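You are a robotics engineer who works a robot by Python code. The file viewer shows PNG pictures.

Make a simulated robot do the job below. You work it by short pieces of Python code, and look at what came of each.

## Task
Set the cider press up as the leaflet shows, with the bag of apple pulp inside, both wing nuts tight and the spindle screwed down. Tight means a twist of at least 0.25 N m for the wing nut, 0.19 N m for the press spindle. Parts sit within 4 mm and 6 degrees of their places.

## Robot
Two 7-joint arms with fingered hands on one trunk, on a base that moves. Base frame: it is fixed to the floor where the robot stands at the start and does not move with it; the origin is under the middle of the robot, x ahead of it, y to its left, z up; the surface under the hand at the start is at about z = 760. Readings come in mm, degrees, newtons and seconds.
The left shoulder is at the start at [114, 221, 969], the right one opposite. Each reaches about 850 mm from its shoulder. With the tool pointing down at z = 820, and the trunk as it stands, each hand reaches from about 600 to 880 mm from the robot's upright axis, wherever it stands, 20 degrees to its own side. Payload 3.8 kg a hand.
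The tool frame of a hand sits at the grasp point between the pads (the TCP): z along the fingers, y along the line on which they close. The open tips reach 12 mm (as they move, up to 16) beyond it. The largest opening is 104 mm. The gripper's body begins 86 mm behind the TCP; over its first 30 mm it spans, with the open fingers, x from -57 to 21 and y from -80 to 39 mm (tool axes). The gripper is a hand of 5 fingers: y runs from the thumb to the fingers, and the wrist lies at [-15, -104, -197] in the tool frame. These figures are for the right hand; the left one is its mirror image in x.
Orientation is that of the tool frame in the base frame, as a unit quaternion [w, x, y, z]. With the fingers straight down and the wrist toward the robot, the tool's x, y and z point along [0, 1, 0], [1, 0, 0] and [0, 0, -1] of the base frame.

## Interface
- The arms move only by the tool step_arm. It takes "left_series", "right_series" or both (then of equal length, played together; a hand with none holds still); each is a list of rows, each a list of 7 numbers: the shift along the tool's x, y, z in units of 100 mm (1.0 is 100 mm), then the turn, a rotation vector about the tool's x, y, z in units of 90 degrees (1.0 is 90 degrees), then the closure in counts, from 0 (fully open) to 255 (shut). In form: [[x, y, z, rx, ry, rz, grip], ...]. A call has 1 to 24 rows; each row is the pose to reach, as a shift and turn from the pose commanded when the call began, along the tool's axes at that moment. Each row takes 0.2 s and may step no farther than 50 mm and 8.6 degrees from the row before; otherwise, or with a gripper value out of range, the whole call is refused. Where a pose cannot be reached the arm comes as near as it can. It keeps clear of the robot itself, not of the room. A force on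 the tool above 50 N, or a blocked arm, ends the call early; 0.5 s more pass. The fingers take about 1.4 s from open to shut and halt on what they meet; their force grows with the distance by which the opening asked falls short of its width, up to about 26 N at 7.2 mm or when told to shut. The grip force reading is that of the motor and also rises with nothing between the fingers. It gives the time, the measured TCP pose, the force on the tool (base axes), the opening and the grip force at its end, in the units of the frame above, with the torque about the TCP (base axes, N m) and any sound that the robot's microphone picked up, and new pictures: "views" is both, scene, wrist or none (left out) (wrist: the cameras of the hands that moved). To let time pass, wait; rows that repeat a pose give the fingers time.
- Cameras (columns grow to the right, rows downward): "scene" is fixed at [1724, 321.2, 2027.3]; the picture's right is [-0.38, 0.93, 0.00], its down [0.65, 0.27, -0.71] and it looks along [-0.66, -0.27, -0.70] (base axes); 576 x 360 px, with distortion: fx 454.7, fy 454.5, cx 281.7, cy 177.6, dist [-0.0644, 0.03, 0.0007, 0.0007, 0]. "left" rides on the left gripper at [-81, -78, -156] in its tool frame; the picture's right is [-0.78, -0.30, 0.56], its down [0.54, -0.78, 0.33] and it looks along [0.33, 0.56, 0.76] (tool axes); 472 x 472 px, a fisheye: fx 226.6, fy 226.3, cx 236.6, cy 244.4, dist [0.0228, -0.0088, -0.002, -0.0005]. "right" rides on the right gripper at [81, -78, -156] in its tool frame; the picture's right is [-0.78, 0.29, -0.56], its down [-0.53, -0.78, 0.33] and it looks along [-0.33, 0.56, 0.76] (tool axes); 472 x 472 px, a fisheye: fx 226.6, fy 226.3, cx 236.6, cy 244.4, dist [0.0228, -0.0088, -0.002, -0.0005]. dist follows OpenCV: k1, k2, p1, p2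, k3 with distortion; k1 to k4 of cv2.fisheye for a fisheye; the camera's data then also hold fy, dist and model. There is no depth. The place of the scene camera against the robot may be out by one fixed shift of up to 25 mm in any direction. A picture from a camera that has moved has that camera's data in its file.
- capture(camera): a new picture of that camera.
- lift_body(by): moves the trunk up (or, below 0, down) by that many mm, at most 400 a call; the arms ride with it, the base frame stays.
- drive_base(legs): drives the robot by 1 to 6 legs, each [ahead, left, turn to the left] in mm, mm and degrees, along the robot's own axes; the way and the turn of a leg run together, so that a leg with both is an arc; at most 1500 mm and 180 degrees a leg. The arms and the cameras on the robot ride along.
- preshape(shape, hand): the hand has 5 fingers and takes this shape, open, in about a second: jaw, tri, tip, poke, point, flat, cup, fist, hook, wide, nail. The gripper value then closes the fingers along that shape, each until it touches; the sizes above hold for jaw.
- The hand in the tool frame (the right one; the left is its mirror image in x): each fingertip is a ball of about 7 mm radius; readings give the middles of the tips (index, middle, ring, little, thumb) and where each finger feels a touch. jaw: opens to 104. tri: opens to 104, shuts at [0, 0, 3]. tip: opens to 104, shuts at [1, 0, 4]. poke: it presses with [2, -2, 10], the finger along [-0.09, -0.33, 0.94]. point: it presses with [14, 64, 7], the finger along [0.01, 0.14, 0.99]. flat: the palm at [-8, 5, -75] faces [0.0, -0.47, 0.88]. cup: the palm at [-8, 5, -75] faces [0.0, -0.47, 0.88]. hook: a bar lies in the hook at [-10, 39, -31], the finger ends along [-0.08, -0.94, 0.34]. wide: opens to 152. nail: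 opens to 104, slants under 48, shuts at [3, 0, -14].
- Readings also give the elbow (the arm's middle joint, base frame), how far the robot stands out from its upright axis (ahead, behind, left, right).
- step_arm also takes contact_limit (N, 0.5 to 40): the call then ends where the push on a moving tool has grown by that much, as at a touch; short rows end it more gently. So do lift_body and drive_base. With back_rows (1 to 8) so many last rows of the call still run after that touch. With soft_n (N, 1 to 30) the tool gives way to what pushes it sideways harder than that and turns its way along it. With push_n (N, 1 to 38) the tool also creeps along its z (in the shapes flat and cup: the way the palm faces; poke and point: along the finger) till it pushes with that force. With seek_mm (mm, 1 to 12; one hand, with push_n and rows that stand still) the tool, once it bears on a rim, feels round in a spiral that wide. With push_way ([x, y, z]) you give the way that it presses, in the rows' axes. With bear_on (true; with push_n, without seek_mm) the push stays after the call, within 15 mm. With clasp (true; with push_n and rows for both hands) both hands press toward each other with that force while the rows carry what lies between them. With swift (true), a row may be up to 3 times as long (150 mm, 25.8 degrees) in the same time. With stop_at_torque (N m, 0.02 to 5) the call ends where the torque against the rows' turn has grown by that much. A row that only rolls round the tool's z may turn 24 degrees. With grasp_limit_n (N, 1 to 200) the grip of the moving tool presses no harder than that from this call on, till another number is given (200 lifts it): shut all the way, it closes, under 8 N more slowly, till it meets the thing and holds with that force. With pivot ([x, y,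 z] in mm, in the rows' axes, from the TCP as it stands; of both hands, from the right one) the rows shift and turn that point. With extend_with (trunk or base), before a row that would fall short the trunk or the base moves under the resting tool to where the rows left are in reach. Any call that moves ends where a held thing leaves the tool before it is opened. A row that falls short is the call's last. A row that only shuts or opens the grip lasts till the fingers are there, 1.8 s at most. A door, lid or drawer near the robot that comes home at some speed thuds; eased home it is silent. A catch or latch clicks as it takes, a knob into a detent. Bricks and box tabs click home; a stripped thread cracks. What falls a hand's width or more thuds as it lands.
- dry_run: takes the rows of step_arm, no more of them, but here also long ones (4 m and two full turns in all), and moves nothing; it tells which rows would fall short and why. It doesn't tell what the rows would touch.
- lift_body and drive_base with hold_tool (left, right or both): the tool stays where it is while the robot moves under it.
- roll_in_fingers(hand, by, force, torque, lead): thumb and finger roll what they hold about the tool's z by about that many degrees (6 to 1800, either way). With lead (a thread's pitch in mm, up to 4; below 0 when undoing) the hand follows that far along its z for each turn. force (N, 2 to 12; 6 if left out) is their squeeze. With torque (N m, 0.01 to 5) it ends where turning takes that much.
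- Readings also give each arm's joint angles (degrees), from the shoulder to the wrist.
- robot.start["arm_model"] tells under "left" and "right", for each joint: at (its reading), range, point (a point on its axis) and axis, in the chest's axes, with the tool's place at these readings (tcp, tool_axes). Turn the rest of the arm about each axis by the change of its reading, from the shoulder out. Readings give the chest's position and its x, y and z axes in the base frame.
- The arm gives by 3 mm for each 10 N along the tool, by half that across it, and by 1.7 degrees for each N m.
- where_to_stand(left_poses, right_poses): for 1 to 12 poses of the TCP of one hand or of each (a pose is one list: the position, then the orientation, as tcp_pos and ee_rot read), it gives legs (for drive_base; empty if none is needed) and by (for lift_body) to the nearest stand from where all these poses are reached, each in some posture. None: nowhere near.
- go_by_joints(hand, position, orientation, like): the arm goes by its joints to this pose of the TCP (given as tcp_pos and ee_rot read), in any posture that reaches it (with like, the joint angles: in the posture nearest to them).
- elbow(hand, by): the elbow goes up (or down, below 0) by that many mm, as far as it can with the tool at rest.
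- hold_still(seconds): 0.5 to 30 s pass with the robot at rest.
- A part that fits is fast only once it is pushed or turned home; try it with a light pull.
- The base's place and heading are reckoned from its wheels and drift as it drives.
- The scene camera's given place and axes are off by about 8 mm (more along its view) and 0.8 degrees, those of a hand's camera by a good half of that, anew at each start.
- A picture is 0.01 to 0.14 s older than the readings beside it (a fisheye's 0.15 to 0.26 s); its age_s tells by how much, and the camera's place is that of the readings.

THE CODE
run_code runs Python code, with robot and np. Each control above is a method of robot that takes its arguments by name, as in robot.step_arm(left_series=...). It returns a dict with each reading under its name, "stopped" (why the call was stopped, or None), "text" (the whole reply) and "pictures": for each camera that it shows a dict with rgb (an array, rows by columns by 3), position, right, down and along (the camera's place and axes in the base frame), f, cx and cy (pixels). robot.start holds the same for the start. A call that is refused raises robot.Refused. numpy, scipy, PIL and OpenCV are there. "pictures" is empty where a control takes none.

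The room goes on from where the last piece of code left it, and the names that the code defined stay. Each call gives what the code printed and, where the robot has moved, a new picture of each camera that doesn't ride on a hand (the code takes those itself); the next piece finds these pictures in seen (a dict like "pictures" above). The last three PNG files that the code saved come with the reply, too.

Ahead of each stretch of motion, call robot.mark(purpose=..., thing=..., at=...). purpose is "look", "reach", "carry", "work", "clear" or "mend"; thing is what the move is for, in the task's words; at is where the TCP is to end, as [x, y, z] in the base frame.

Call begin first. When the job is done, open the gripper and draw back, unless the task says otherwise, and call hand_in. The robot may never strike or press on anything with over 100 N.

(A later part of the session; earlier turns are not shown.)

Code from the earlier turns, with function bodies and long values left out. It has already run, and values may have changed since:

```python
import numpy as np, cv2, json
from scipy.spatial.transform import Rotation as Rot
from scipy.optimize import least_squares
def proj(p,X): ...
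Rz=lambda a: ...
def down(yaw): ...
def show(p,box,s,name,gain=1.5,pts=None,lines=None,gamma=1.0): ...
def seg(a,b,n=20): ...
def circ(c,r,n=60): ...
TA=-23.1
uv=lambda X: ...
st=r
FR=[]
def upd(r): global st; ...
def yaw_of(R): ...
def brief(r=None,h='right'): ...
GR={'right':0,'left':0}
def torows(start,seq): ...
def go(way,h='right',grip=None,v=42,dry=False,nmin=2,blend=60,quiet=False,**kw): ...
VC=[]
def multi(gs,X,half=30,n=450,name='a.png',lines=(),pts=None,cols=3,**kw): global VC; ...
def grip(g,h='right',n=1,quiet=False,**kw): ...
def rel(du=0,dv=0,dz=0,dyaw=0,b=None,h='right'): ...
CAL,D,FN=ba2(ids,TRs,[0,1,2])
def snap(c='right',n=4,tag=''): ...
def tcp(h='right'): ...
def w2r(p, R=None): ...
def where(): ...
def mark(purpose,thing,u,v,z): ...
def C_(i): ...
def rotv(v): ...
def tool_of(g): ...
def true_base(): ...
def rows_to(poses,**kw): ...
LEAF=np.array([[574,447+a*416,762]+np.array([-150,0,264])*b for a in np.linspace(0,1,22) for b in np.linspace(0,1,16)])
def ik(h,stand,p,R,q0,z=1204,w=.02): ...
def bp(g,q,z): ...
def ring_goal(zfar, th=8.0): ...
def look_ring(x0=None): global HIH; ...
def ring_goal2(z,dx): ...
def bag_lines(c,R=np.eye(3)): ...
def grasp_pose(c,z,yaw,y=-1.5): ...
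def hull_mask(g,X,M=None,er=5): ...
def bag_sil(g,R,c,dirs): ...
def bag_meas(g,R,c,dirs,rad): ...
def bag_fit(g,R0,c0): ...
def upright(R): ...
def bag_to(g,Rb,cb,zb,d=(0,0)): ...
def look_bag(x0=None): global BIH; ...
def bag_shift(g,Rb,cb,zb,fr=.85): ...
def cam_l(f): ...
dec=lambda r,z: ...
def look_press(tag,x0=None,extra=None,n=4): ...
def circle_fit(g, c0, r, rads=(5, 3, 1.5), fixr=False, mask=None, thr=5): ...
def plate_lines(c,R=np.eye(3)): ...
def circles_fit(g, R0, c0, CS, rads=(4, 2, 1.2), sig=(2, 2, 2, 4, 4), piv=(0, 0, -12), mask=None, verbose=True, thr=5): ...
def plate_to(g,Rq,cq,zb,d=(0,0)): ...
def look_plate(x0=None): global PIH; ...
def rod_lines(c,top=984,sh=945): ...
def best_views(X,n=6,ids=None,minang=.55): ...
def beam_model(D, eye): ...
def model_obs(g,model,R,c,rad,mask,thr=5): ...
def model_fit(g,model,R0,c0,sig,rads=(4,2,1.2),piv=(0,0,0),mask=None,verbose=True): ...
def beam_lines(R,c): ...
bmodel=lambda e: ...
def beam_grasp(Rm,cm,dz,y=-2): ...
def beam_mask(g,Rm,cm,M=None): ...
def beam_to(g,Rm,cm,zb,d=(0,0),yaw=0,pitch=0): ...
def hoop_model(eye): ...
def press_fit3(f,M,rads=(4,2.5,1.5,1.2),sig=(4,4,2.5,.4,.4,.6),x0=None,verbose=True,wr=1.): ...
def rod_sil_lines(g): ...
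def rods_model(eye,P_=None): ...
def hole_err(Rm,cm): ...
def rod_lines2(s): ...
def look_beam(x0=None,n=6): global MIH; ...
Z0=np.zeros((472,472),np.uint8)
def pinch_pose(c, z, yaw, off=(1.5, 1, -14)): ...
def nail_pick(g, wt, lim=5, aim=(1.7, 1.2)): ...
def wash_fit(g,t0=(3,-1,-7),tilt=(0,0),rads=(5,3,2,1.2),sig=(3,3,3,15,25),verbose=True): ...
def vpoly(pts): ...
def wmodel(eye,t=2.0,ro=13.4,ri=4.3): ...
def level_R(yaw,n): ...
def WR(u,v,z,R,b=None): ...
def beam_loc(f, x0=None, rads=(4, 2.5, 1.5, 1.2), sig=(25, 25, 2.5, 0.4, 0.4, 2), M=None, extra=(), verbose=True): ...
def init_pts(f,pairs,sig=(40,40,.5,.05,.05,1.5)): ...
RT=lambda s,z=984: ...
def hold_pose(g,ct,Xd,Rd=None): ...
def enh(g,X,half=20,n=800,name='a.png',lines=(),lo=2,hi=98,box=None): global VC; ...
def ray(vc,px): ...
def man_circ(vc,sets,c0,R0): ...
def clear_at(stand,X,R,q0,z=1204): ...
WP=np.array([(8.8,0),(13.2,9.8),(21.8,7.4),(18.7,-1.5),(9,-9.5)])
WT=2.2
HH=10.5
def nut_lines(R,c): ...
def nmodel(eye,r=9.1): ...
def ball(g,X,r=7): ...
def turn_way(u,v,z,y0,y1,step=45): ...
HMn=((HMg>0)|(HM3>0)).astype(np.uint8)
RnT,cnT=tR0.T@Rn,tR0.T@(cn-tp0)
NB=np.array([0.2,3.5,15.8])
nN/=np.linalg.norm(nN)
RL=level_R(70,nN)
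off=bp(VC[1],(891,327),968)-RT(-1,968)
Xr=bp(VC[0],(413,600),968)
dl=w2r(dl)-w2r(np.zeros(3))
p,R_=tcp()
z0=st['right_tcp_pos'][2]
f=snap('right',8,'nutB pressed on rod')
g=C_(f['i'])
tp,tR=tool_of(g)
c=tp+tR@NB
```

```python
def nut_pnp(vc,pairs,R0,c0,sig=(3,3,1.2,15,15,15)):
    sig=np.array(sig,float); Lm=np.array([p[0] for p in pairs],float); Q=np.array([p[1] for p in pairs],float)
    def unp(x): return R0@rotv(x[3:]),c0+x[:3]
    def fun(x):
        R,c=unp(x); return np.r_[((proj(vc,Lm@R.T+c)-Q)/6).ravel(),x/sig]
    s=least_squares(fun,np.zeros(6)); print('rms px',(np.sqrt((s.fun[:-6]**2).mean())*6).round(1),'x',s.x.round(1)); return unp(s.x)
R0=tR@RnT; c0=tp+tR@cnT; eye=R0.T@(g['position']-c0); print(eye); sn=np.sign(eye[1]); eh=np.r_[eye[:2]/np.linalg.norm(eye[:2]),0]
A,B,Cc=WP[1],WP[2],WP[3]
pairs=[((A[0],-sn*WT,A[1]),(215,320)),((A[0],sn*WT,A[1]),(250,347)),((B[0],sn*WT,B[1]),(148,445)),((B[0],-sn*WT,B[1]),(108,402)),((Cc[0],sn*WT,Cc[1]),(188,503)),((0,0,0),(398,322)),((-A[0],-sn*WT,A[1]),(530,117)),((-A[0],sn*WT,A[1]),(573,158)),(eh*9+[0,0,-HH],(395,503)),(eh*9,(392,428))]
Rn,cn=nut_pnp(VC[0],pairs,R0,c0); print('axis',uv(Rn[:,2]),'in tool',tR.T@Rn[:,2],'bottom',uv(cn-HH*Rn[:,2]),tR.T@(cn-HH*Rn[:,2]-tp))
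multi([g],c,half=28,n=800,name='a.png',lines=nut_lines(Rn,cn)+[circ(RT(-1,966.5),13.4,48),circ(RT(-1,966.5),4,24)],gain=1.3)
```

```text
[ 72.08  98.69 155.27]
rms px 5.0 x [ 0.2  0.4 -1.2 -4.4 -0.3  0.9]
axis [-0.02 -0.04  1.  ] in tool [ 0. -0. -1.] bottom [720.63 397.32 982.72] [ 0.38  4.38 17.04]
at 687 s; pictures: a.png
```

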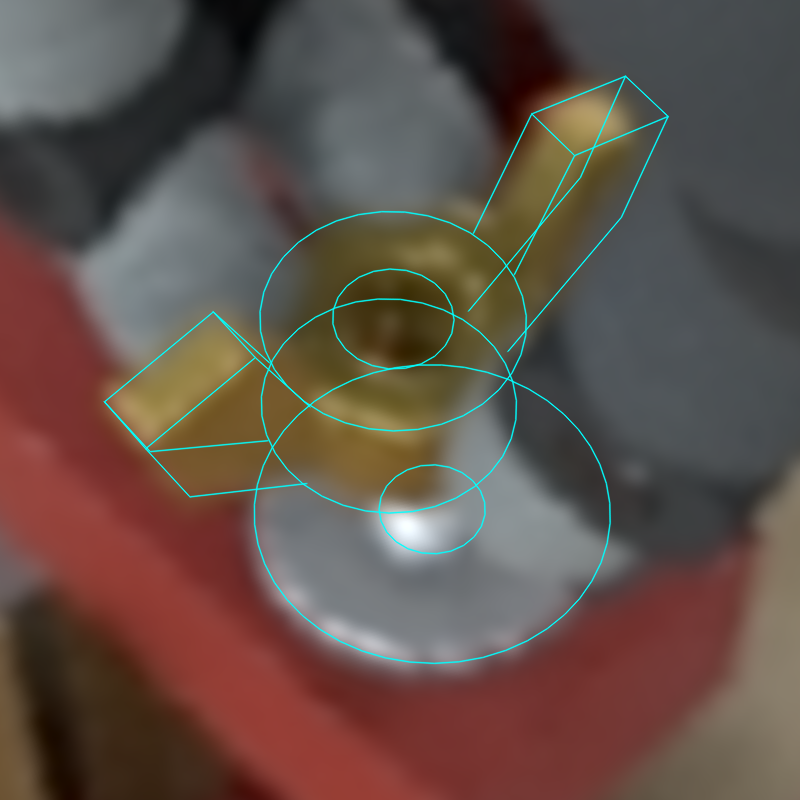

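```python
Xr=bp(VC[0],(418,519),966.5); Xn=bp(VC[0],(391,402),984.2); dl=Xr-Xn; dl[2]=0; print(uv(dl),tR.T@(Xn-tp))
NB=tR.T@(Xn-tp); Rd=down(TA+70.3); zc=st['right_tcp_pos'][2]
P1=hold_pose(g,NB,Xn+dl*.3+[0,0,1.8],Rd); P2=hold_pose(g,NB,Xn+dl+[0,0,1.8],Rd); P3=hold_pose(g,NB,Xn+dl+[0,0,1.0],Rd)
rows_to([P1,P2,P3])
upd(robot.step_arm(right_series=[[0,0,0,0,0,0,255]]*6,push_n=3,bear_on=True)); print(st['stopped'],st['right_force'],st['right_ft_torque'],'lower than at the rim',round(zc-st['right_tcp_pos'][2],1),st.get('right_touch')); print([l for l in st['text'].split('\n') if not l.startswith(('left','right','chest','time','robot','trunk','stands'))])
f=snap('right',8,'nutB pressed on rod 2'); FN[f['i']]=beam_loc(f,FN[f['i']-1],rads=(3,2,1.2),sig=(3,3,3,.4,.4,.6),M=HMn); g=C_(f['i']); tp,tR=tool_of(g); c=tp+tR@NB; print(uv(c),uv(RT(-1)))
multi([g],c,half=28,n=800,name='b.png',gain=1.3)
```

```text
[ 2.45 -0.99  0.  ] [ 0.91  3.62 15.52]
    None F [-0.2, 0.4, -0.4] z 1000.7 []
None [-0.2, 0.3, 0.7] [-0.04, 0.0, 0.01] lower than at the rim 5.7 [[4.7, 7.6, 3.9], [-5.8, 7.5, 4.1], None, None, [2.0, -6.8, 2.8]]
['stops so far: 1']
frame 230 fn [ 3.08  3.41 -1.43 -0.18 -0.94  0.17] n [258, 40, 71] med 0.22
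[722.82 395.45 977.09] [723.61 395.24 984.  ]
at 690 s; pictures: scene, b.png
```

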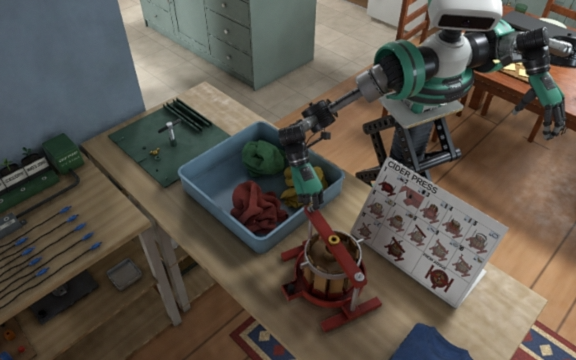

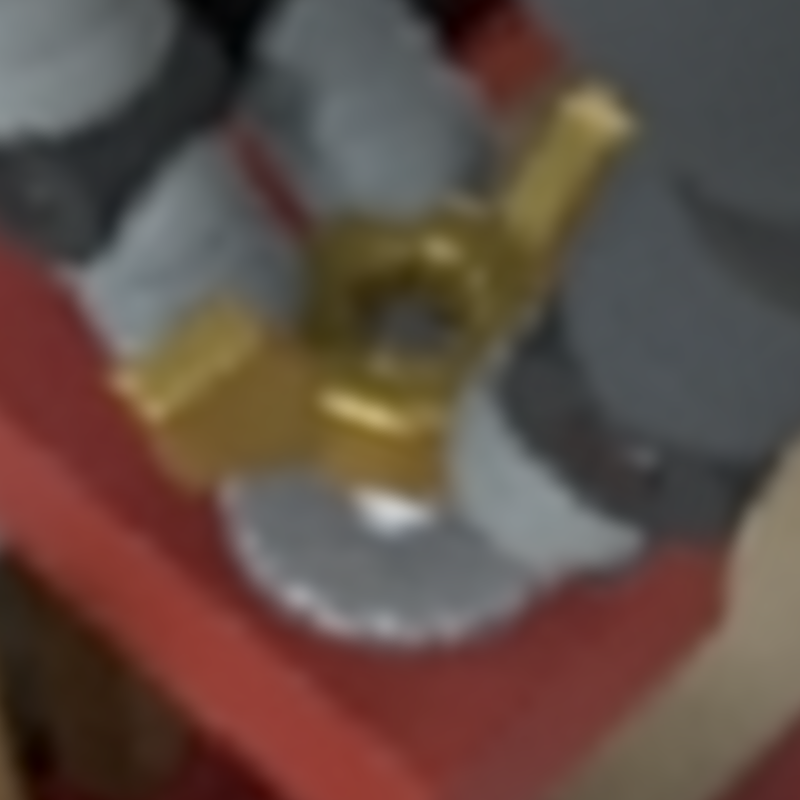

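```python
def extra(): print([l for l in st['text'].split('\n') if not l.startswith(('left','right_','chest','time','robot','trunk','stands'))])
upd(robot.step_arm(right_series=[[0,0,0,0,0,0,255]]*5,push_n=3,bear_on=True)); print(st['stopped'],st['right_force'],st['right_ft_torque'],'lower than at the rim',round(zc-st['right_tcp_pos'][2],1),st.get('right_touch')); extra()
f=snap('right',8,'nutB pressed on rod 3'); FN[f['i']]=beam_loc(f,FN[f['i']-1],rads=(3,2,1.2),sig=(3,3,3,.4,.4,.6),M=HMn); g=C_(f['i']); tp,tR=tool_of(g); c=tp+tR@NB; print(uv(c),uv(RT(-1)))
multi([g],c,half=28,n=800,name='b.png',gain=1.3)
```

```text
None [-0.8, -0.8, 1.6] [0.02, -0.03, 0.0] lower than at the rim 11.8 [[4.5, 7.1, 3.6], [-5.6, 7.4, 3.9], None, None, [1.5, -8.2, 3.5]]
["right joints allow a turn about the tool's z of: [130.0, -80.0]", 'stops so far: 1']
frame 231 fn [ 4.03  2.   -1.8  -0.21 -0.78  0.22] n [250, 40, 75] med 0.21
[721.91 395.54 972.22] [723.61 395.24 984.  ]
at 691 s; pictures: scene, b.png
```

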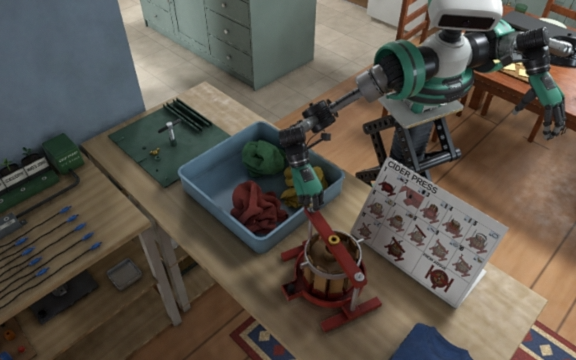

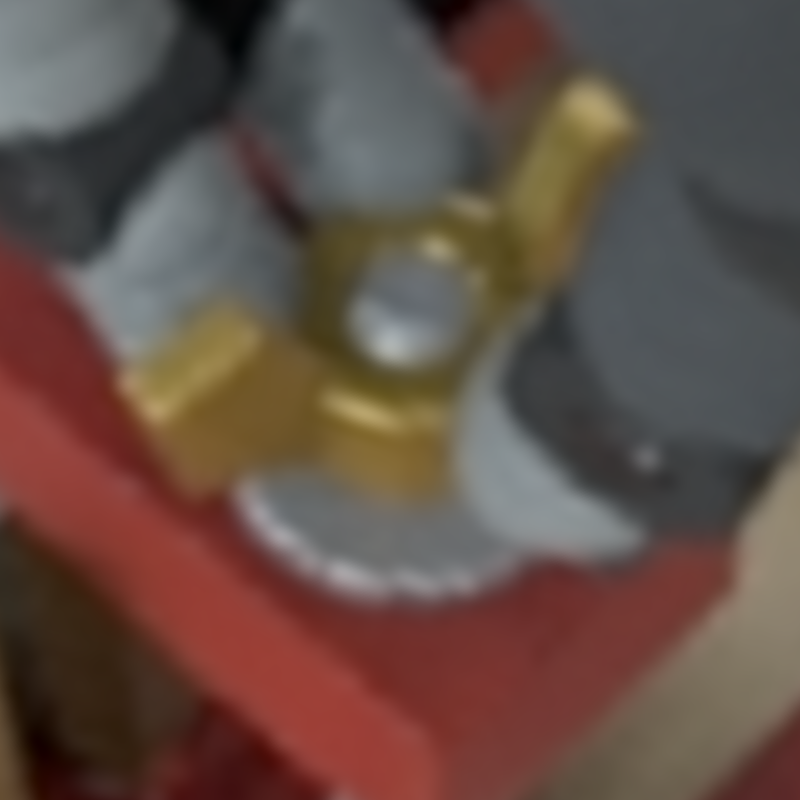

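```python
upd(robot.step_arm(right_series=[[0,0,0,0,0,0,255]]*3,push_n=3,bear_on=True)); print(st['stopped'],st['right_force'],st['right_ft_torque'],'lower than at the rim',round(zc-st['right_tcp_pos'][2],1),st.get('right_touch')); extra()
r=robot.dry_run(right_series=[[0,0,0,0,0,a/90,255] for a in np.arange(10,241,10)]); print(r['text'].split('\nright fingertips')[0])
b=true_base(); print(b,where())
q=np.array(st['right_joint angles'],float)
for y in range(70,-171,-20):
    q,e,P_=ik('right',b,RT(-1,988),down(TA+y),q,w=.005); A_=np.vstack([seg(P_[1],P_[3]),seg(P_[3],P_[5])]); print(y,q.round(),round(e,1),P_[3].round(),round(np.linalg.norm(A_[:,None]-LEAF[None],axis=2).min()))
```

```text
None [0.0, 0.2, 2.2] [-0.01, -0.01, 0.0] lower than at the rim 12.0 [[5.6, 8.0, 3.9], [-5.4, 7.2, 4.6], None, None, [1.2, -7.4, 2.6]]
["right joints allow a turn about the tool's z of: [130.0, -80.0]", 'stops so far: 1']
every row is in reach
[  8.57 343.81  70.3 ] [717.46 387.34 989.1   70.13]
70 [-21.  50.  67.  89.  74. -88. -37.] 0.0 [ 426.  173. 1052.] 246
50 [-21.  45.  67.  99.  61. -85. -15.] 0.0 [ 409.  169. 1035.] 249
30 [-20.  43.  65. 106.  47. -86.   7.] 0.0 [ 401.  171. 1024.] 232
10 [-18.  43.  60. 110.  33. -91.  28.] 0.0 [ 404.  179. 1021.] 212
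-10 [ -15.   46.   53.  110.   22. -100.   48.] 0.0 [ 417.  193. 1025.] 195
-30 [  -8.   49.   46.  106.   14. -111.   66.] 0.0 [ 435.  214. 1032.] 181
-50 [ -23.   67.   43.   98.   34. -115.   99.] 0.0 [ 471.  196. 1111.] 215
-70 [ -44.   81.   51.   89.   55. -115.  125.] 0.0 [ 493.  213. 1179.] 243
-90 [   2.   96.   -7.   77.   78. -112.  144.] 0.0 [ 503.  247. 1232.] 260
-110 [ -26.  106.    8.   65.  100. -108.  156.] 0.0 [ 506.  286. 1262.] 260
-130 [ -40.  110.   14.   51.  115. -110.  166.] 0.0 [ 508.  313. 1259.] 250
-150 [ -49.  119.   -4.   39.  148. -109.  172.] 0.0 [ 505.  353. 1262.] 241
-170 [ -64.  118.   -3.   23.  164. -115.  172.] 32.2 [ 509.  359. 1226.] 218
at 692 s; pictures: scene
```

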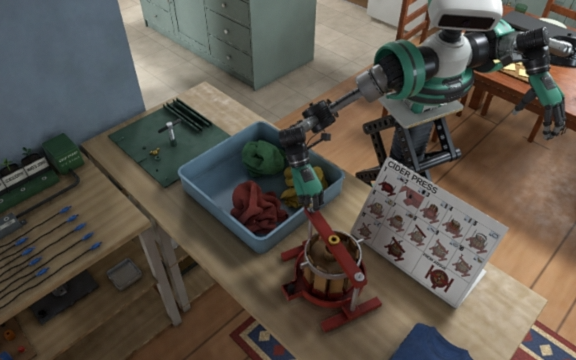

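```python
mark('work','wing nut',724,395,986)
z1=st['right_tcp_pos'][2]; p1=np.array(st['right_tcp_pos'])
def turn(deg,step=12,G=255,**kw):
    n=int(np.ceil(abs(deg)/step)); return upd(robot.step_arm(right_series=[[0,0,0,0,0,a/90,G] for a in np.linspace(0,deg,n+1)[1:]],**kw))
turn(110,push_n=2.5,soft_n=2,stop_at_torque=.15,pivot=[.4,.9,0],bear_on=True); brief(); print('dz',round(st['right_tcp_pos'][2]-z1,2),'dxy',(np.array(st['right_tcp_pos'])-p1)[:2].round(1),st['right_fingertips'])
f=snap('right',8,'nutB turned 1'); FN[f['i']]=beam_loc(f,np.zeros(6),rads=(6,3,2,1.2),sig=(5,5,3,.5,.5,.8),M=HMn); g=C_(f['i']); tp,tR=tool_of(g); c=tp+tR@NB; print(uv(c),uv(RT(-1)))
multi([g],c,half=28,n=800,name='b.png',gain=1.3)
```

```text
t 694.0 stop None | uv [648.6 555.6 988. ] yaw -28.4 zaxis [-0.01 -0.01 -1.  ] F [0.9, 1.5, 1.7] T [0.02, -0.03, 0.03] open 7.3 gf 8.3
   q [-18.2, 59.1, 44.7, 105.6, 25.5, -116.4, 85.4] elbow [ 447.  304. 1068.] base [112.5, 356.3, 58.6] chestz 1202.9
   >> right_touch: [[6.3, 6.9, 3.7], [-5.3, 8.1, 4.4], -, -, [-0.3, -7.5, 2.9]]
   >> right joints allow a turn about the tool's z of: [20.0, -240.0]
   >> stops so far: 1
dz -1.1 dxy [-0.9  1.4] [[9.1, 10.7, 4.2], [-8.0, 12.0, 5.8], [-25.0, -3.7, -65.9], [-36.5, -6.7, -69.6], [0.0, -12.6, 3.3]]
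frame 232 fn [-2.72  4.61 -2.05 -0.64 -1.1   0.62] n [133, 49, 14] med 0.21
[721.73 390.11 970.69] [723.61 395.24 984.  ]
at 694 s; pictures: scene, b.png
```

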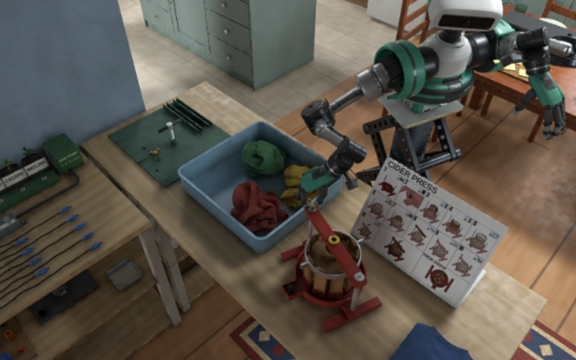

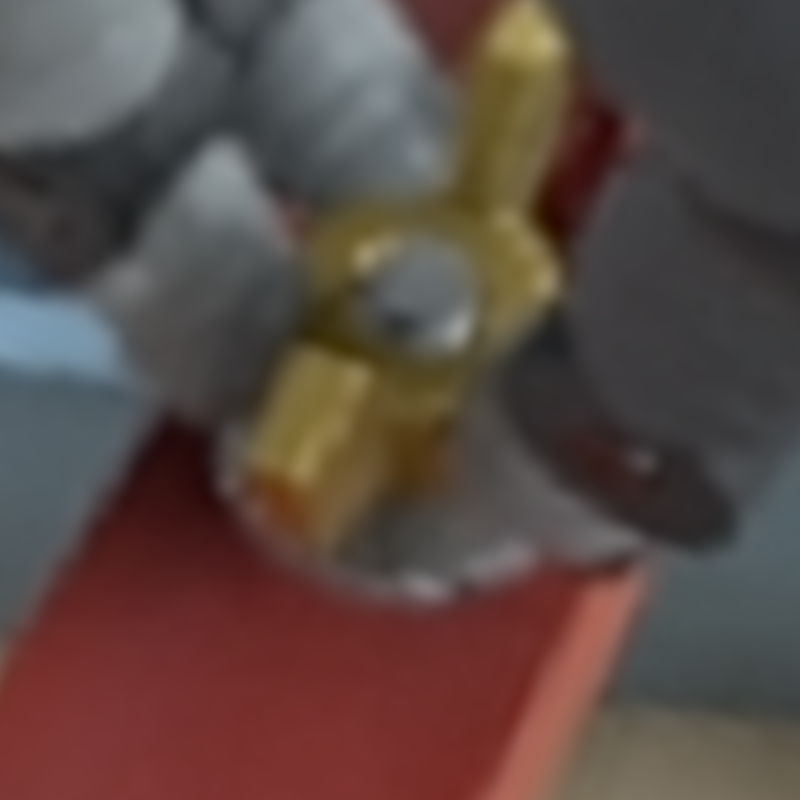

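```python
p,R_=tcp(); AX=p+R_@[.4,.9,0]; ZH=p[2]-1.5; print(AX,ZH)
grip(165,quiet=True)
go([rel(0,0,30,0,8),rel(0,0,42,22)],v=20,quiet=True)
upd(robot.preshape(shape='poke',hand='right')); GR['right']=0; brief(); print(st['right_fingertips'],st['right_opening'])
f=snap('right',8,'poke above nutB'); FN[f['i']]=beam_loc(f,FN[f['i']-1],rads=(5,3,2,1.2),sig=(5,5,3,.5,.5,.8),M=HMn); g=C_(f['i']); tp,tR=tool_of(g)
tips=np.array(st['right_fingertips'])
multi([g],RT(-1,990),half=50,n=800,name='a.png',gain=1.3,lines=[ball(g,tp+tR@(t+[0,2.5,3.5])) for t in tips]+[circ(RT(-1,966.5),13.4,48),circ(RT(-1,984),4,24)])
show(g,(0,0,472,472),2,'b.png',gain=1.3);
```

```text
[816.57 256.32 987.29] 985.8054628457478
t 699.5 stop None | uv [ 648.8  555.8 1029.1] yaw -6.6 zaxis [-0.01 -0.01 -1.  ] F [-0.2, 0.2, -0.2] T [-0.02, 0.03, 0.0] open 0.1 gf 0.1
   q [-33.6, 59.8, 62.3, 111.7, 36.1, -106.2, 68.1] elbow [ 445.  270. 1092.] base [112.5, 356.3, 58.6] chestz 1205.7
   >> stops so far: 1
[[2.6, 3.8, 3.8], [-9.3, -3.0, -46.0], [-25.2, -6.9, -49.6], [-38.2, -9.5, -55.8], [11.5, -0.1, -37.0]] 0.1
frame 233 fn [ 2.2   9.68 -0.02 -0.42 -0.24 -0.05] n [239, 86, 52] med 0.21
at 700 s; pictures: scene, a.png, b.png
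```

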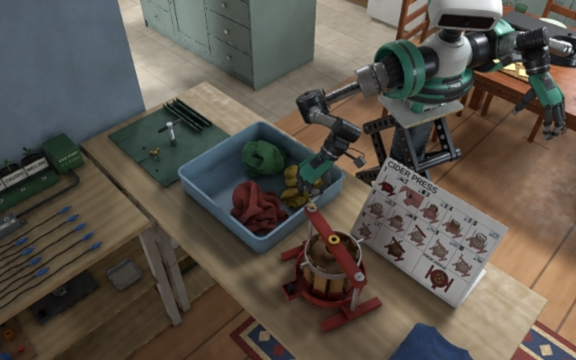

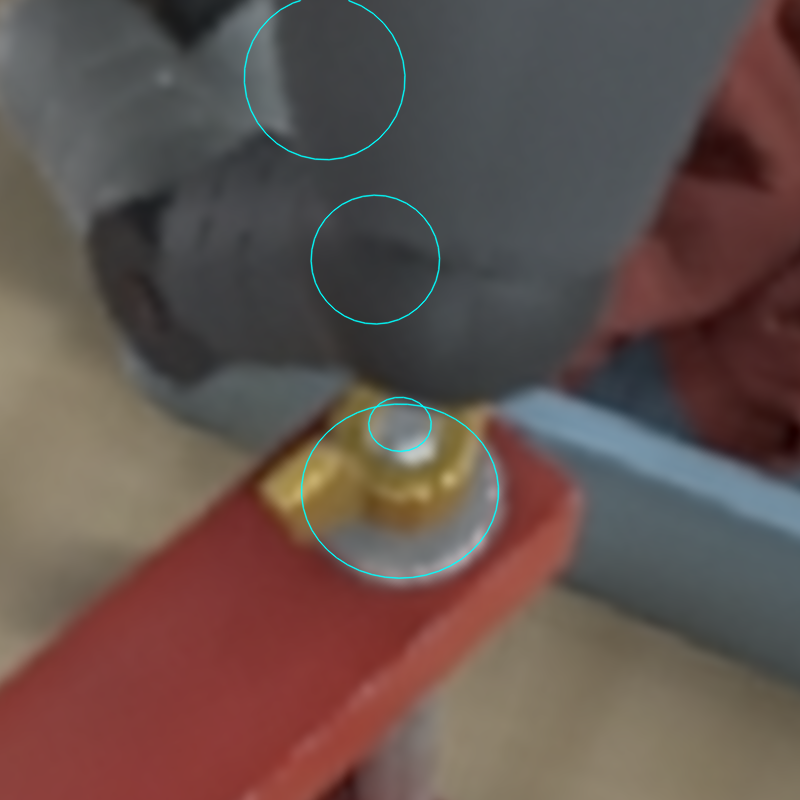

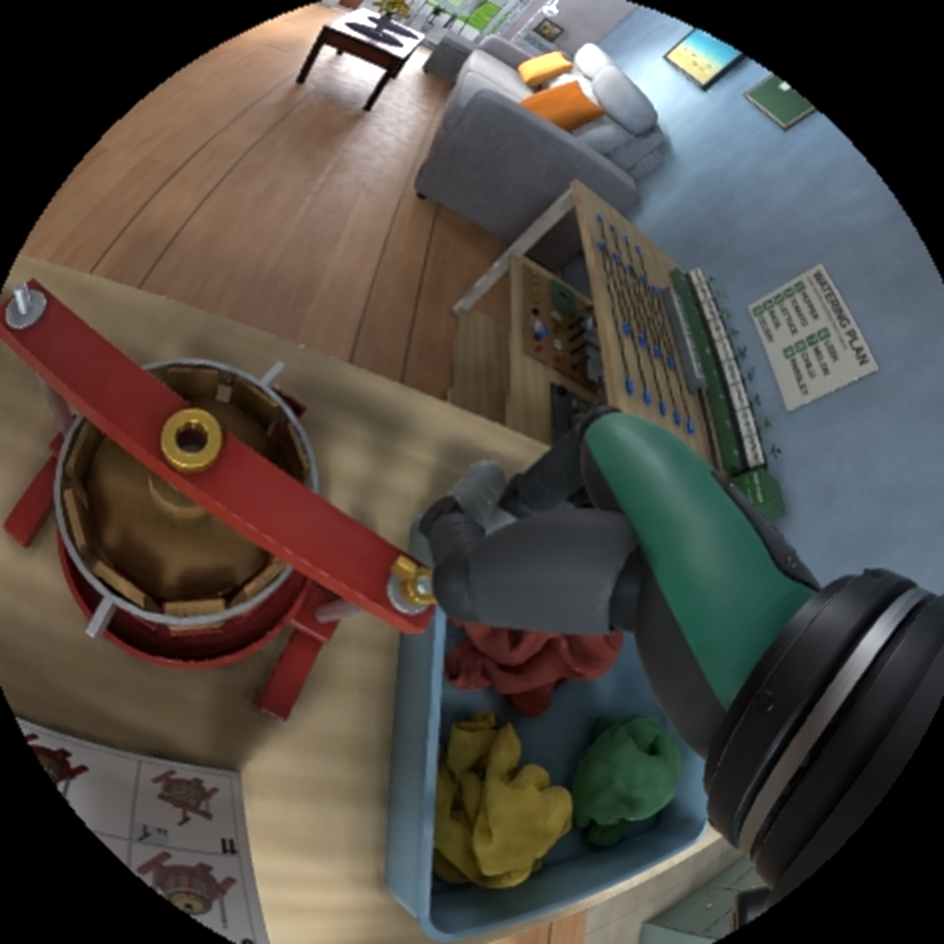

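```python
def rep_of(g,X,off=(0.5,2.5,3.5)):
    tp,tR=tool_of(g); return g['tp']+g['tR']@(tR.T@(X-tp)-np.array(off))
Xrod=bp(VC[0],(402,428),984); print(uv(Xrod),rep_of(g,np.r_[Xrod[:2],982]),AX,ZH)
Xw=bp(VC[0],(300,478),982+8.6); print('wing top',uv(Xw-Xrod),np.degrees(np.arctan2(*uv(Xw-Xrod)[1::-1])))
hub=np.r_[Xrod[:2],981.5]; wa=np.degrees(np.arctan2(*(Xw-Xrod)[1::-1]))
multi([g],RT(-1,980),half=25,n=700,name='a.png',gain=1.3,lines=nut_lines(Rz(wa),hub))
```

```text
[723.04 395.69 984.  ] [817.32 254.9  984.62] [816.57 256.32 987.29] 985.8054628457478
wing top [ 6.51 15.13  6.6 ] 66.72644098130765
at 700 s; pictures: a.png
```

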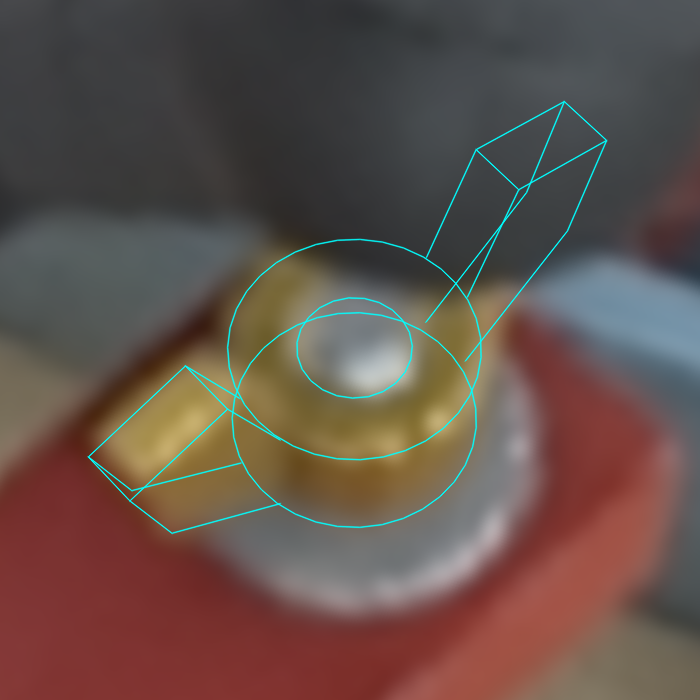

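```python
AXs=np.array([817.0,255.5]); RHO=19.3; PB=np.array([2.6,3.8,3.8]); Rk=tcp()[1]
def fpose(ang,z,rho=None):
    rho=RHO if rho is None else rho; a=np.radians(ang); return (np.r_[AXs+rho*np.array([np.cos(a),np.sin(a)]),z]-Rk@PB,Rk)
def fang():
    p,R_=tcp(); X=p+R_@np.array(st['right_fingertips'][0]); v=X[:2]-AXs; return round(float(np.degrees(np.arctan2(v[1],v[0]))),1),round(float(np.linalg.norm(v)),1),round(float(X[2]),1)
a0=-35
rows_to([fpose(a0,1015,14),fpose(a0,1000),fpose(a0-10,988),fpose(a0-30,985)])
print(fang(),st.get('right_touch'))
r=rows_to([fpose(a,985) for a in np.arange(a0-55,a0-421,-24)],contact_limit=5); print(st['stopped'],fang(),st.get('right_touch'),st['right_fingertips'][0])
f=snap('right',8,'spin 1'); FN[f['i']]=beam_loc(f,FN[f['i']-1],rads=(5,3,2,1.2),sig=(5,5,3,.5,.5,.8),M=HMn); g=C_(f['i']); tp,tR=tool_of(g)
multi([g],RT(-1,980),half=40,n=700,name='a.png',gain=1.3,lines=[circ(RT(-1,966.5),13.4,48),circ(RT(-1,984),4,24)])
```

```text
None F [0.6, -0.2, 1.0] z 987.6 []
(-82.5, 17.8, 985.0) None
    None F [2.2, 0.8, -1.9] z 989.5 []
None (-87.9, 18.0, 985.5) [[0.1, 0.3, 3.7], None, None, None, None] [1.1, 4.9, 3.9]
frame 234 fn [ 2.3   9.68 -0.66 -0.8  -0.39 -0.11] n [200, 61, 37] med 0.2
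at 707 s; pictures: scene, a.png
```

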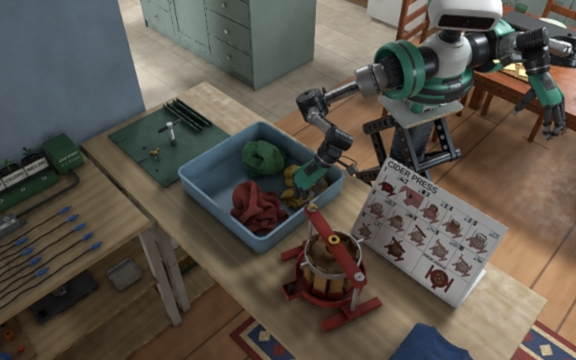

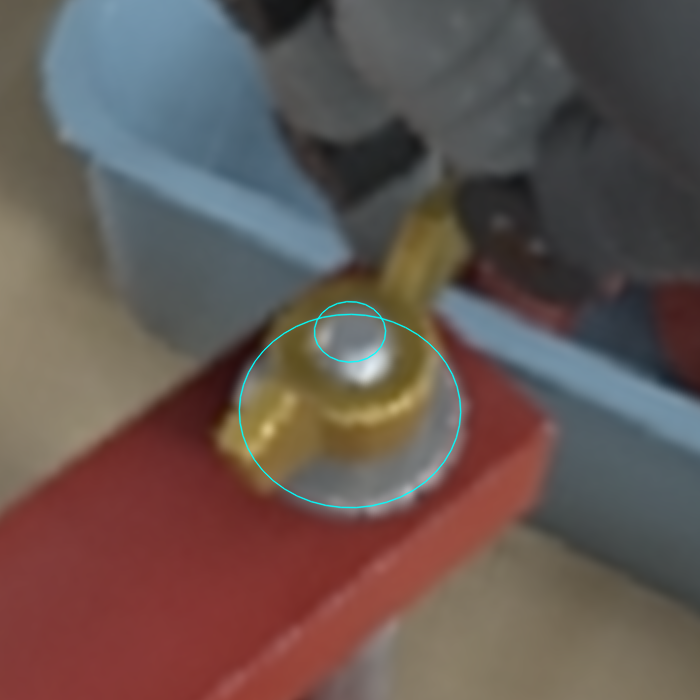

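```python
gs=[C_(233),C_(234)]
multi(gs,RT(-1,978),half=20,n=700,name='a.png',gain=1.3,cols=2)
```

```text
at 707 s; pictures: a.png
```

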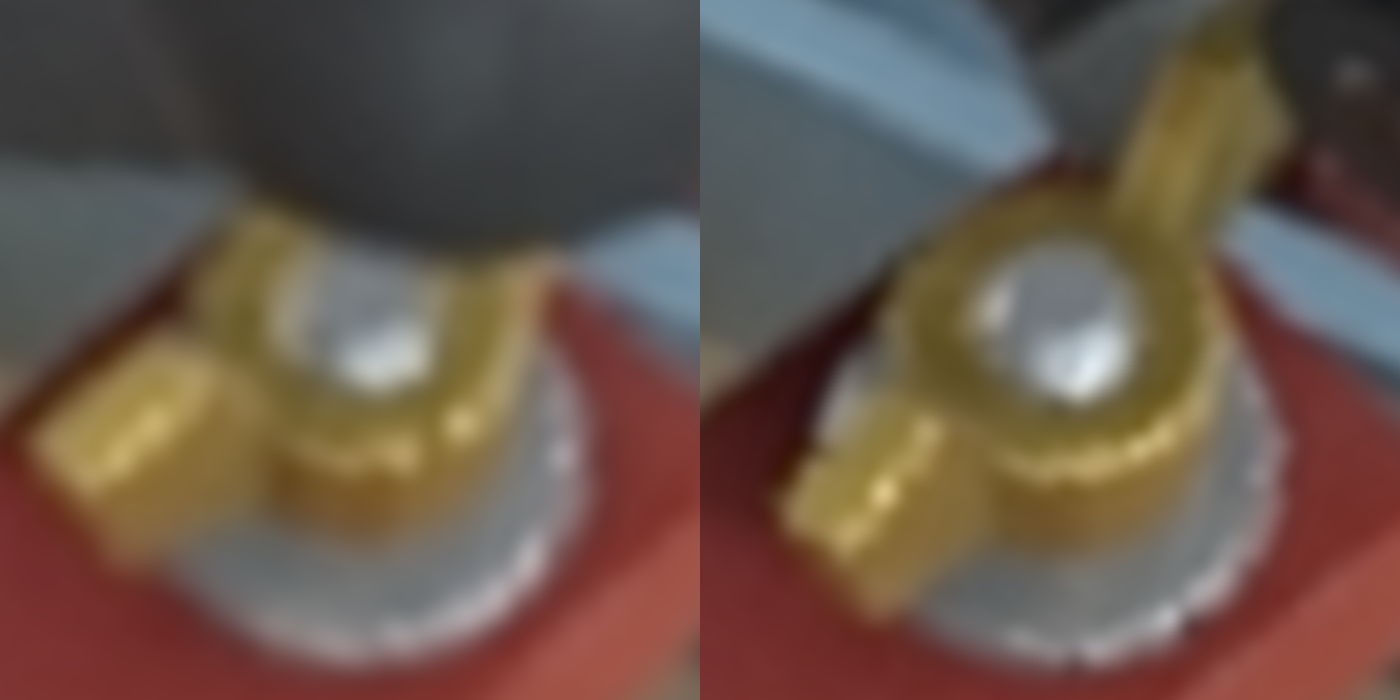

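```python
for g_ in gs: e=g_['position']-RT(-1,978); print(np.degrees(np.arccos(e[2]/np.linalg.norm(e))))
def rows_cmd(poses,start,**kw):
    r=upd(robot.step_arm(right_series=torows(start,[(p[0],p[1],GR['right']) for p in poses]),**kw)); print('   ',r['stopped'] and r['stopped'][:60],'F',r['right_force'],[l for l in r['text'].split('\n') if 'heard' in l]); return r
alast=np.arange(a0-55,a0-421,-24)[-1]; print(alast)
angs=np.arange(alast-24,alast-24*22-1,-24)
# the commanded pose is the last row of the call before (less the offset that call began with)
r=rows_cmd([fpose(a,984.5) for a in angs],tcp(),contact_limit=6.5); print(angs[-1]%360,fang(),st.get('right_touch'),st['right_fingertips'][0])
f=snap('right',8,'spin 2'); FN[f['i']]=beam_loc(f,FN[f['i']-1],rads=(5,3,2,1.2),sig=(5,5,3,.5,.5,.8),M=HMn); g=C_(f['i']); tp,tR=tool_of(g)
multi([g],RT(-1,978),half=30,n=700,name='a.png',gain=1.3)
```

```text
29.41934859716741
30.91561280013973
-450
    None F [-2.2, 1.0, 1.1] []
102 (108.3, 23.1, 987.4) [[4.6, 10.1, -0.5], None, None, None, None] [2.1, 3.2, 4.0]
frame 235 fn [ 4.05  7.7  -0.73 -0.09 -0.04  0.05] n [199, 79, 85] med 0.28
at 714 s; pictures: scene, a.png
```

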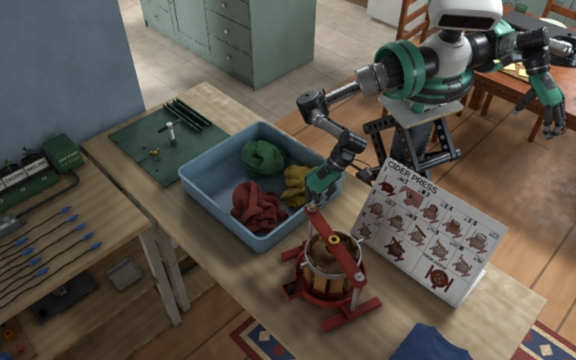

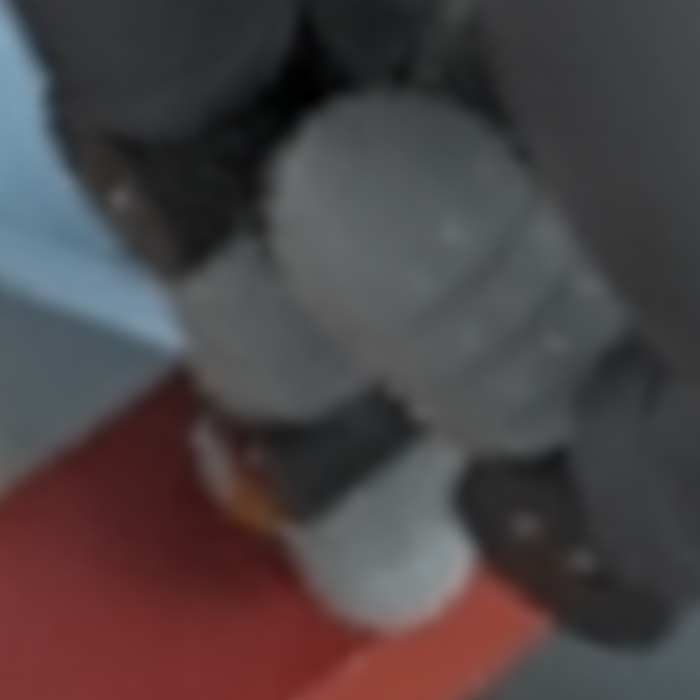

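```python
print('desired',fpose(angs[-1],984.5)[0].round(1),'measured',st['right_tcp_pos'],tcp()[0].round(1))
print('rot err',Rot.from_matrix(Rk.T@tcp()[1]).as_rotvec(degrees=True).round(2))
for i in (233,234,235): print(i,FR[i]['tp'].round(1),FR[i]['tips'][0])
print('desired 234',fpose(-450,985)[0].round(1))
```

```text
desired [808.5 274.  988.4] measured [806.0, 277.2, 991.5] [806.  275.6 990. ]
rot err [-0.07 -0.03  0.16]
233 [ 815.8  256.6 1029.4] [2.6, 3.8, 3.8]
234 [814.1 238.1 988.6] [1.1, 4.9, 3.9]
235 [806.  275.6 990. ] [2.1, 3.2, 4.0]
desired 234 [812.5 235.8 988.9]
at 714 s; pictures: none, as the robot has not moved
```

```python
CMD=(np.array([806.9,271.7,988.7]),Rk); alast=angs[-1]; RHO=18.5
angs=np.arange(alast-24,alast-24*19-1,-24)
r=rows_cmd([fpose(a,max(982,984.5-k*1.2)) for k,a in enumerate(angs,1)],CMD,contact_limit=6.5); print(st['stopped'],angs[-1]%360,fang(),st.get('right_touch'),st['right_fingertips'][0])
f=snap('right',8,'spin 3'); FN[f['i']]=beam_loc(f,FN[f['i']-1],rads=(5,3,2,1.2),sig=(5,5,3,.5,.5,.8),M=HMn); g=C_(f['i']); tp,tR=tool_of(g); print(fang())
multi([g],RT(-1,978),half=30,n=700,name='a.png',gain=1.3)
```

```text
None F [-1.5, 2.6, 0.5] []
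None 6 (22.2, 16.9, 984.0) [[-4.1, 5.8, 3.7], None, None, None, None] [1.5, 2.2, 3.7]
frame 236 fn [ 4.06  8.89 -0.86 -0.5  -0.21  0.  ] n [188, 83, 48] med 0.25
(22.7, 17.0, 983.8)
at 721 s; pictures: scene, a.png
```

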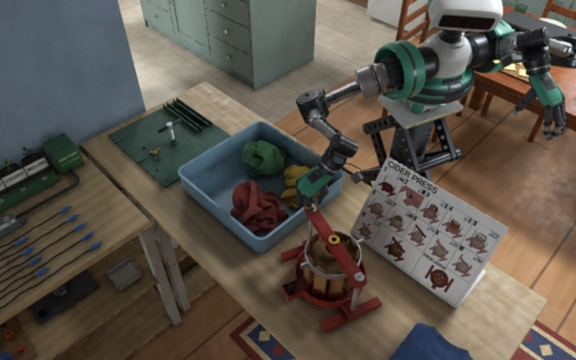

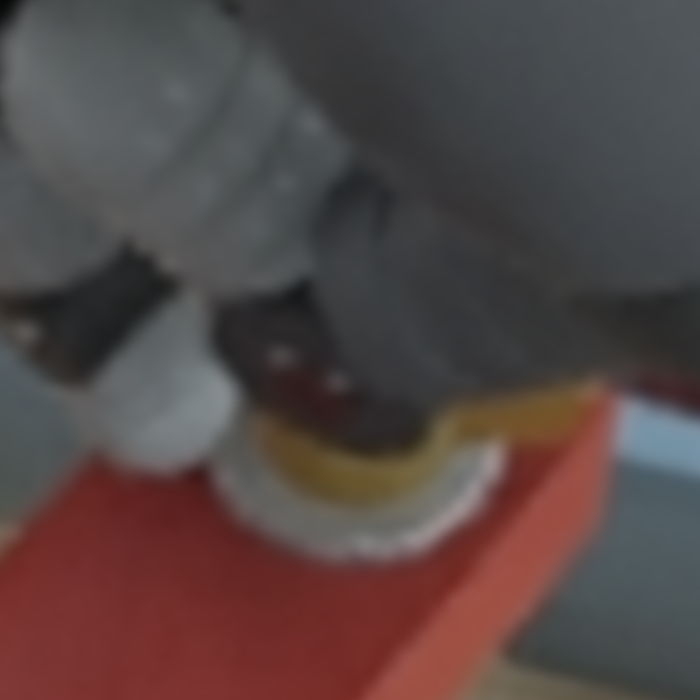

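```python
CMD=fpose(angs[-1],982); alast=angs[-1]
angs=np.arange(alast-20,alast-20*20-1,-20)
r=rows_cmd([fpose(a,981.5) for a in angs],CMD,contact_limit=7); print(st['stopped'],angs[-1]%360,fang(),st.get('right_touch'),st['right_fingertips'][0])
f=snap('right',8,'spin 4'); FN[f['i']]=beam_loc(f,FN[f['i']-1],rads=(5,3,2,1.2),sig=(5,5,3,.5,.5,.8),M=HMn); g=C_(f['i']); tp,tR=tool_of(g); print(fang())
multi([g],RT(-1,978),half=30,n=700,name='a.png',gain=1.3)
```

```text
stopped in row 4 (right hand): the force on the tool changed F [0.5, 1.2, 0.3] []
stopped in row 4 (right hand): the force on the tool changed by as much as was asked; the commanded pose now lies on the row's line, as far along as the tool got 326 (-25.9, 16.8, 988.3) [[-2.8, 1.9, 4.3], None, None, None, None] [2.1, 4.2, 4.3]
frame 237 fn [ 2.46  8.92  1.26 -0.55 -0.31 -0.13] n [193, 70, 30] med 0.19
(-26.9, 18.3, 986.1)
at 722 s; pictures: scene, a.png
```

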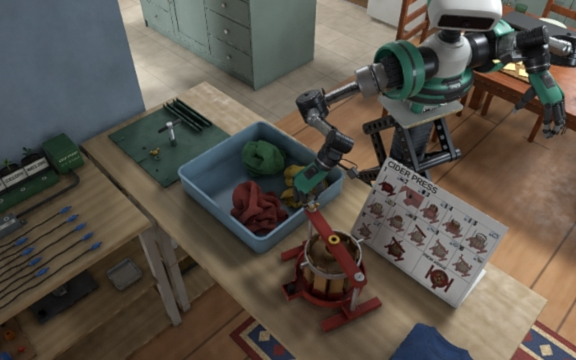

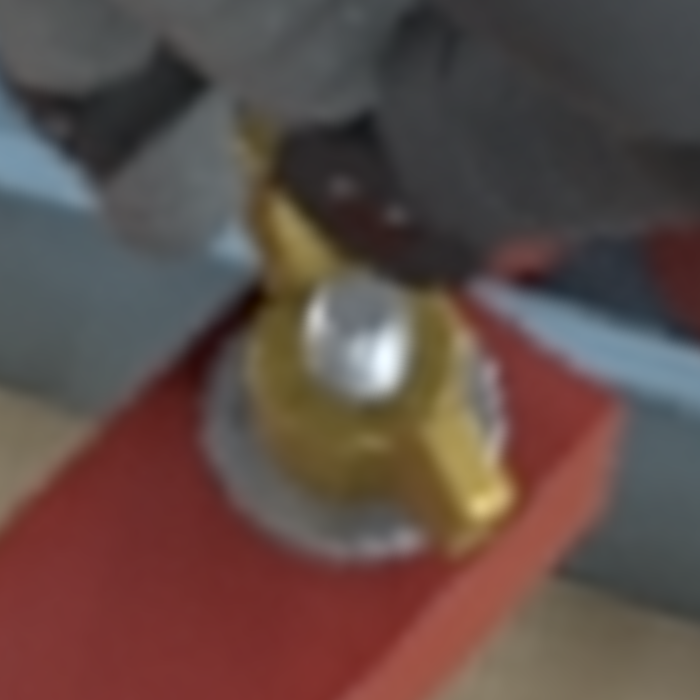

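```python
Xw=bp(VC[0],(465,462),977.3+8.6); Xrod=bp(VC[0],(358,315),984); print('wing',uv(Xw-Xrod),np.degrees(np.arctan2(*uv(Xw-Xrod)[1::-1])),uv(Xrod))
p,R_=tcp(); a_=np.radians(fang()[0]); back=np.array([-np.sin(a_),np.cos(a_),0])
rows_to([(p+back*3+[0,0,5],R_),(p+back*4+[0,0,20],R_),(p+back*4+[0,0,36],R_)])
upd(robot.preshape(shape='jaw',hand='right')); GR['right']=0
Rj=w2r(np.zeros(3),down(TA+45))[1]; PV=np.array([-13.5,0,0])
go([(np.r_[AXs,1022]-Rj@PV,Rj)],grip=180,v=30)
f=snap('right',8,'jaw above nutB'); FN[f['i']]=beam_loc(f,np.array([2,4,-1,-.2,-.6,0]),rads=(6,3,2,1.2),sig=(5,5,3,.5,.5,.8),M=HMn); g=C_(f['i']); tp,tR=tool_of(g)
tips=np.array(st['right_fingertips']); print(tips)
multi([g],RT(-1,995),half=55,n=900,name='a.png',gain=1.3,lines=[ball(g,tp+tR@(t+[0,2.5,3.5])) for t in tips]+[circ(RT(-1,966.5),13.4,48),circ(RT(-1,984),4,24)])
```

```text
wing [-13.21  11.06   1.9 ] 140.06317462905957 [722.84 395.27 984.  ]
    None F [0.1, -0.3, -0.1] z 1028.4 []
t 727.9 stop None | uv [ 638.5  562.6 1022.1] yaw 56.2 zaxis [ 0. -0. -1.] F [0.2, -0.6, -0.5] T [0.03, -0.01, -0.02] open 30.6 gf 0.1
   q [-35.0, 49.2, 73.6, 108.1, 64.9, -83.4, 0.5] elbow [ 414.  239. 1060.] base [115.1, 354.8, 58.5] chestz 1202.4
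   >> right joints allow a turn about the tool's z of: [90.0, -110.0]
   >> stops so far: 1
frame 238 fn [ 0.11  4.72 -3.32 -0.47 -1.11  0.29] n [253, 56, 88] med 0.23
[[  6.   20.8   3.9]
 [-11.   22.7   3.8]
 [-26.2  23.    0.1]
 [-43.4  24.9 -11.8]
 [  0.6 -23.    3.2]]
at 728 s; pictures: scene, a.png
```

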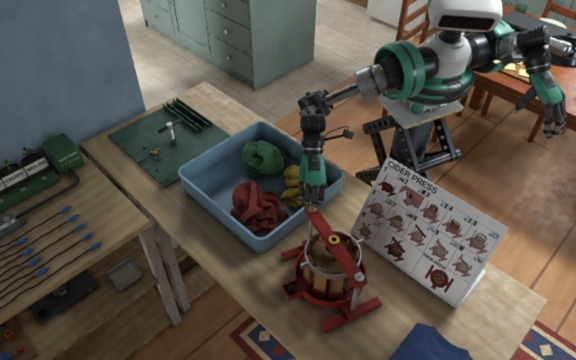

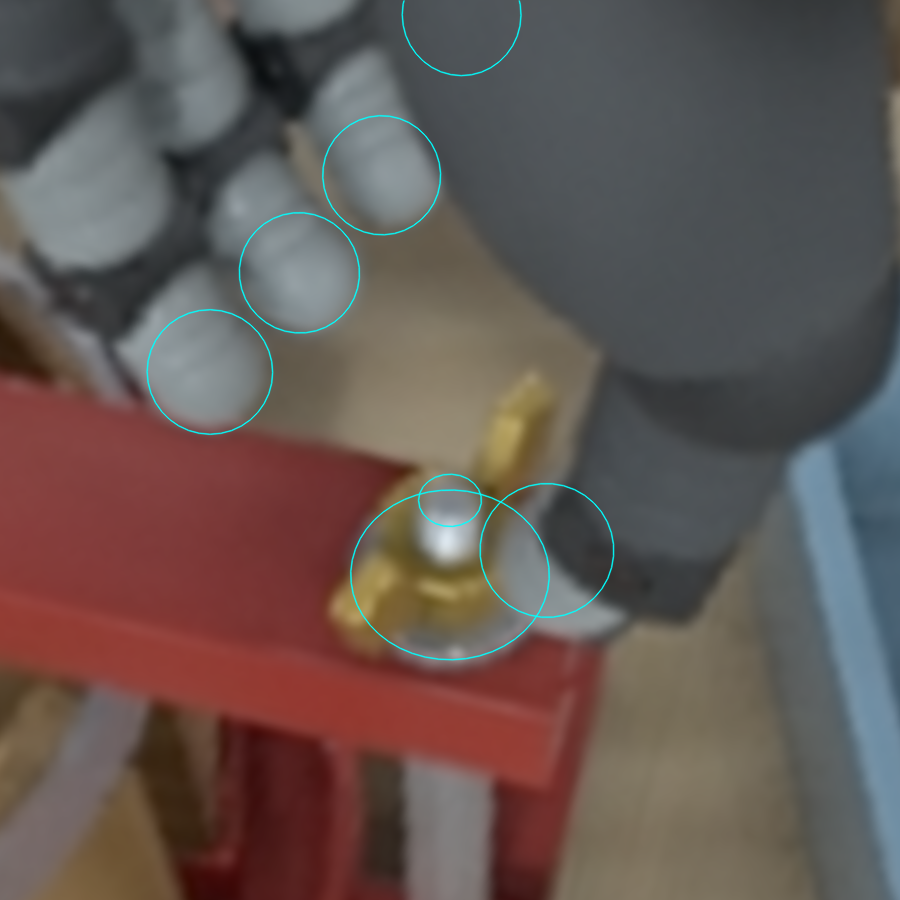

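```python
Rn,cn,s_=model_fit(g,nmodel,Rz(TA-40),RT(-1,977),(1.5,1.5,.5,.01,.01,8),rads=(3,2,1.2),mask=Z0)
print(uv(cn),np.degrees(np.arctan2(Rn[1,0],Rn[0,0]))-TA,'tool',tR.T@(cn-tp),'wing in tool',tR.T@Rn[:,0], 'tool yaw',yaw_of(tR)-TA)
multi([g],RT(-1,980),half=28,n=800,name='a.png',gain=1.4,lines=nut_lines(Rn,cn))
```

```text
fit [ 0.1   0.52  0.06  0.   -0.   -0.01] n 132 med 0.28 score 53.5
[724.01 395.57 977.06] -40.01133463985062 tool [-12.84   4.53  44.86] wing in tool [-1.    0.08  0.02] tool yaw 45.22163594065225
at 728 s; pictures: a.png
```

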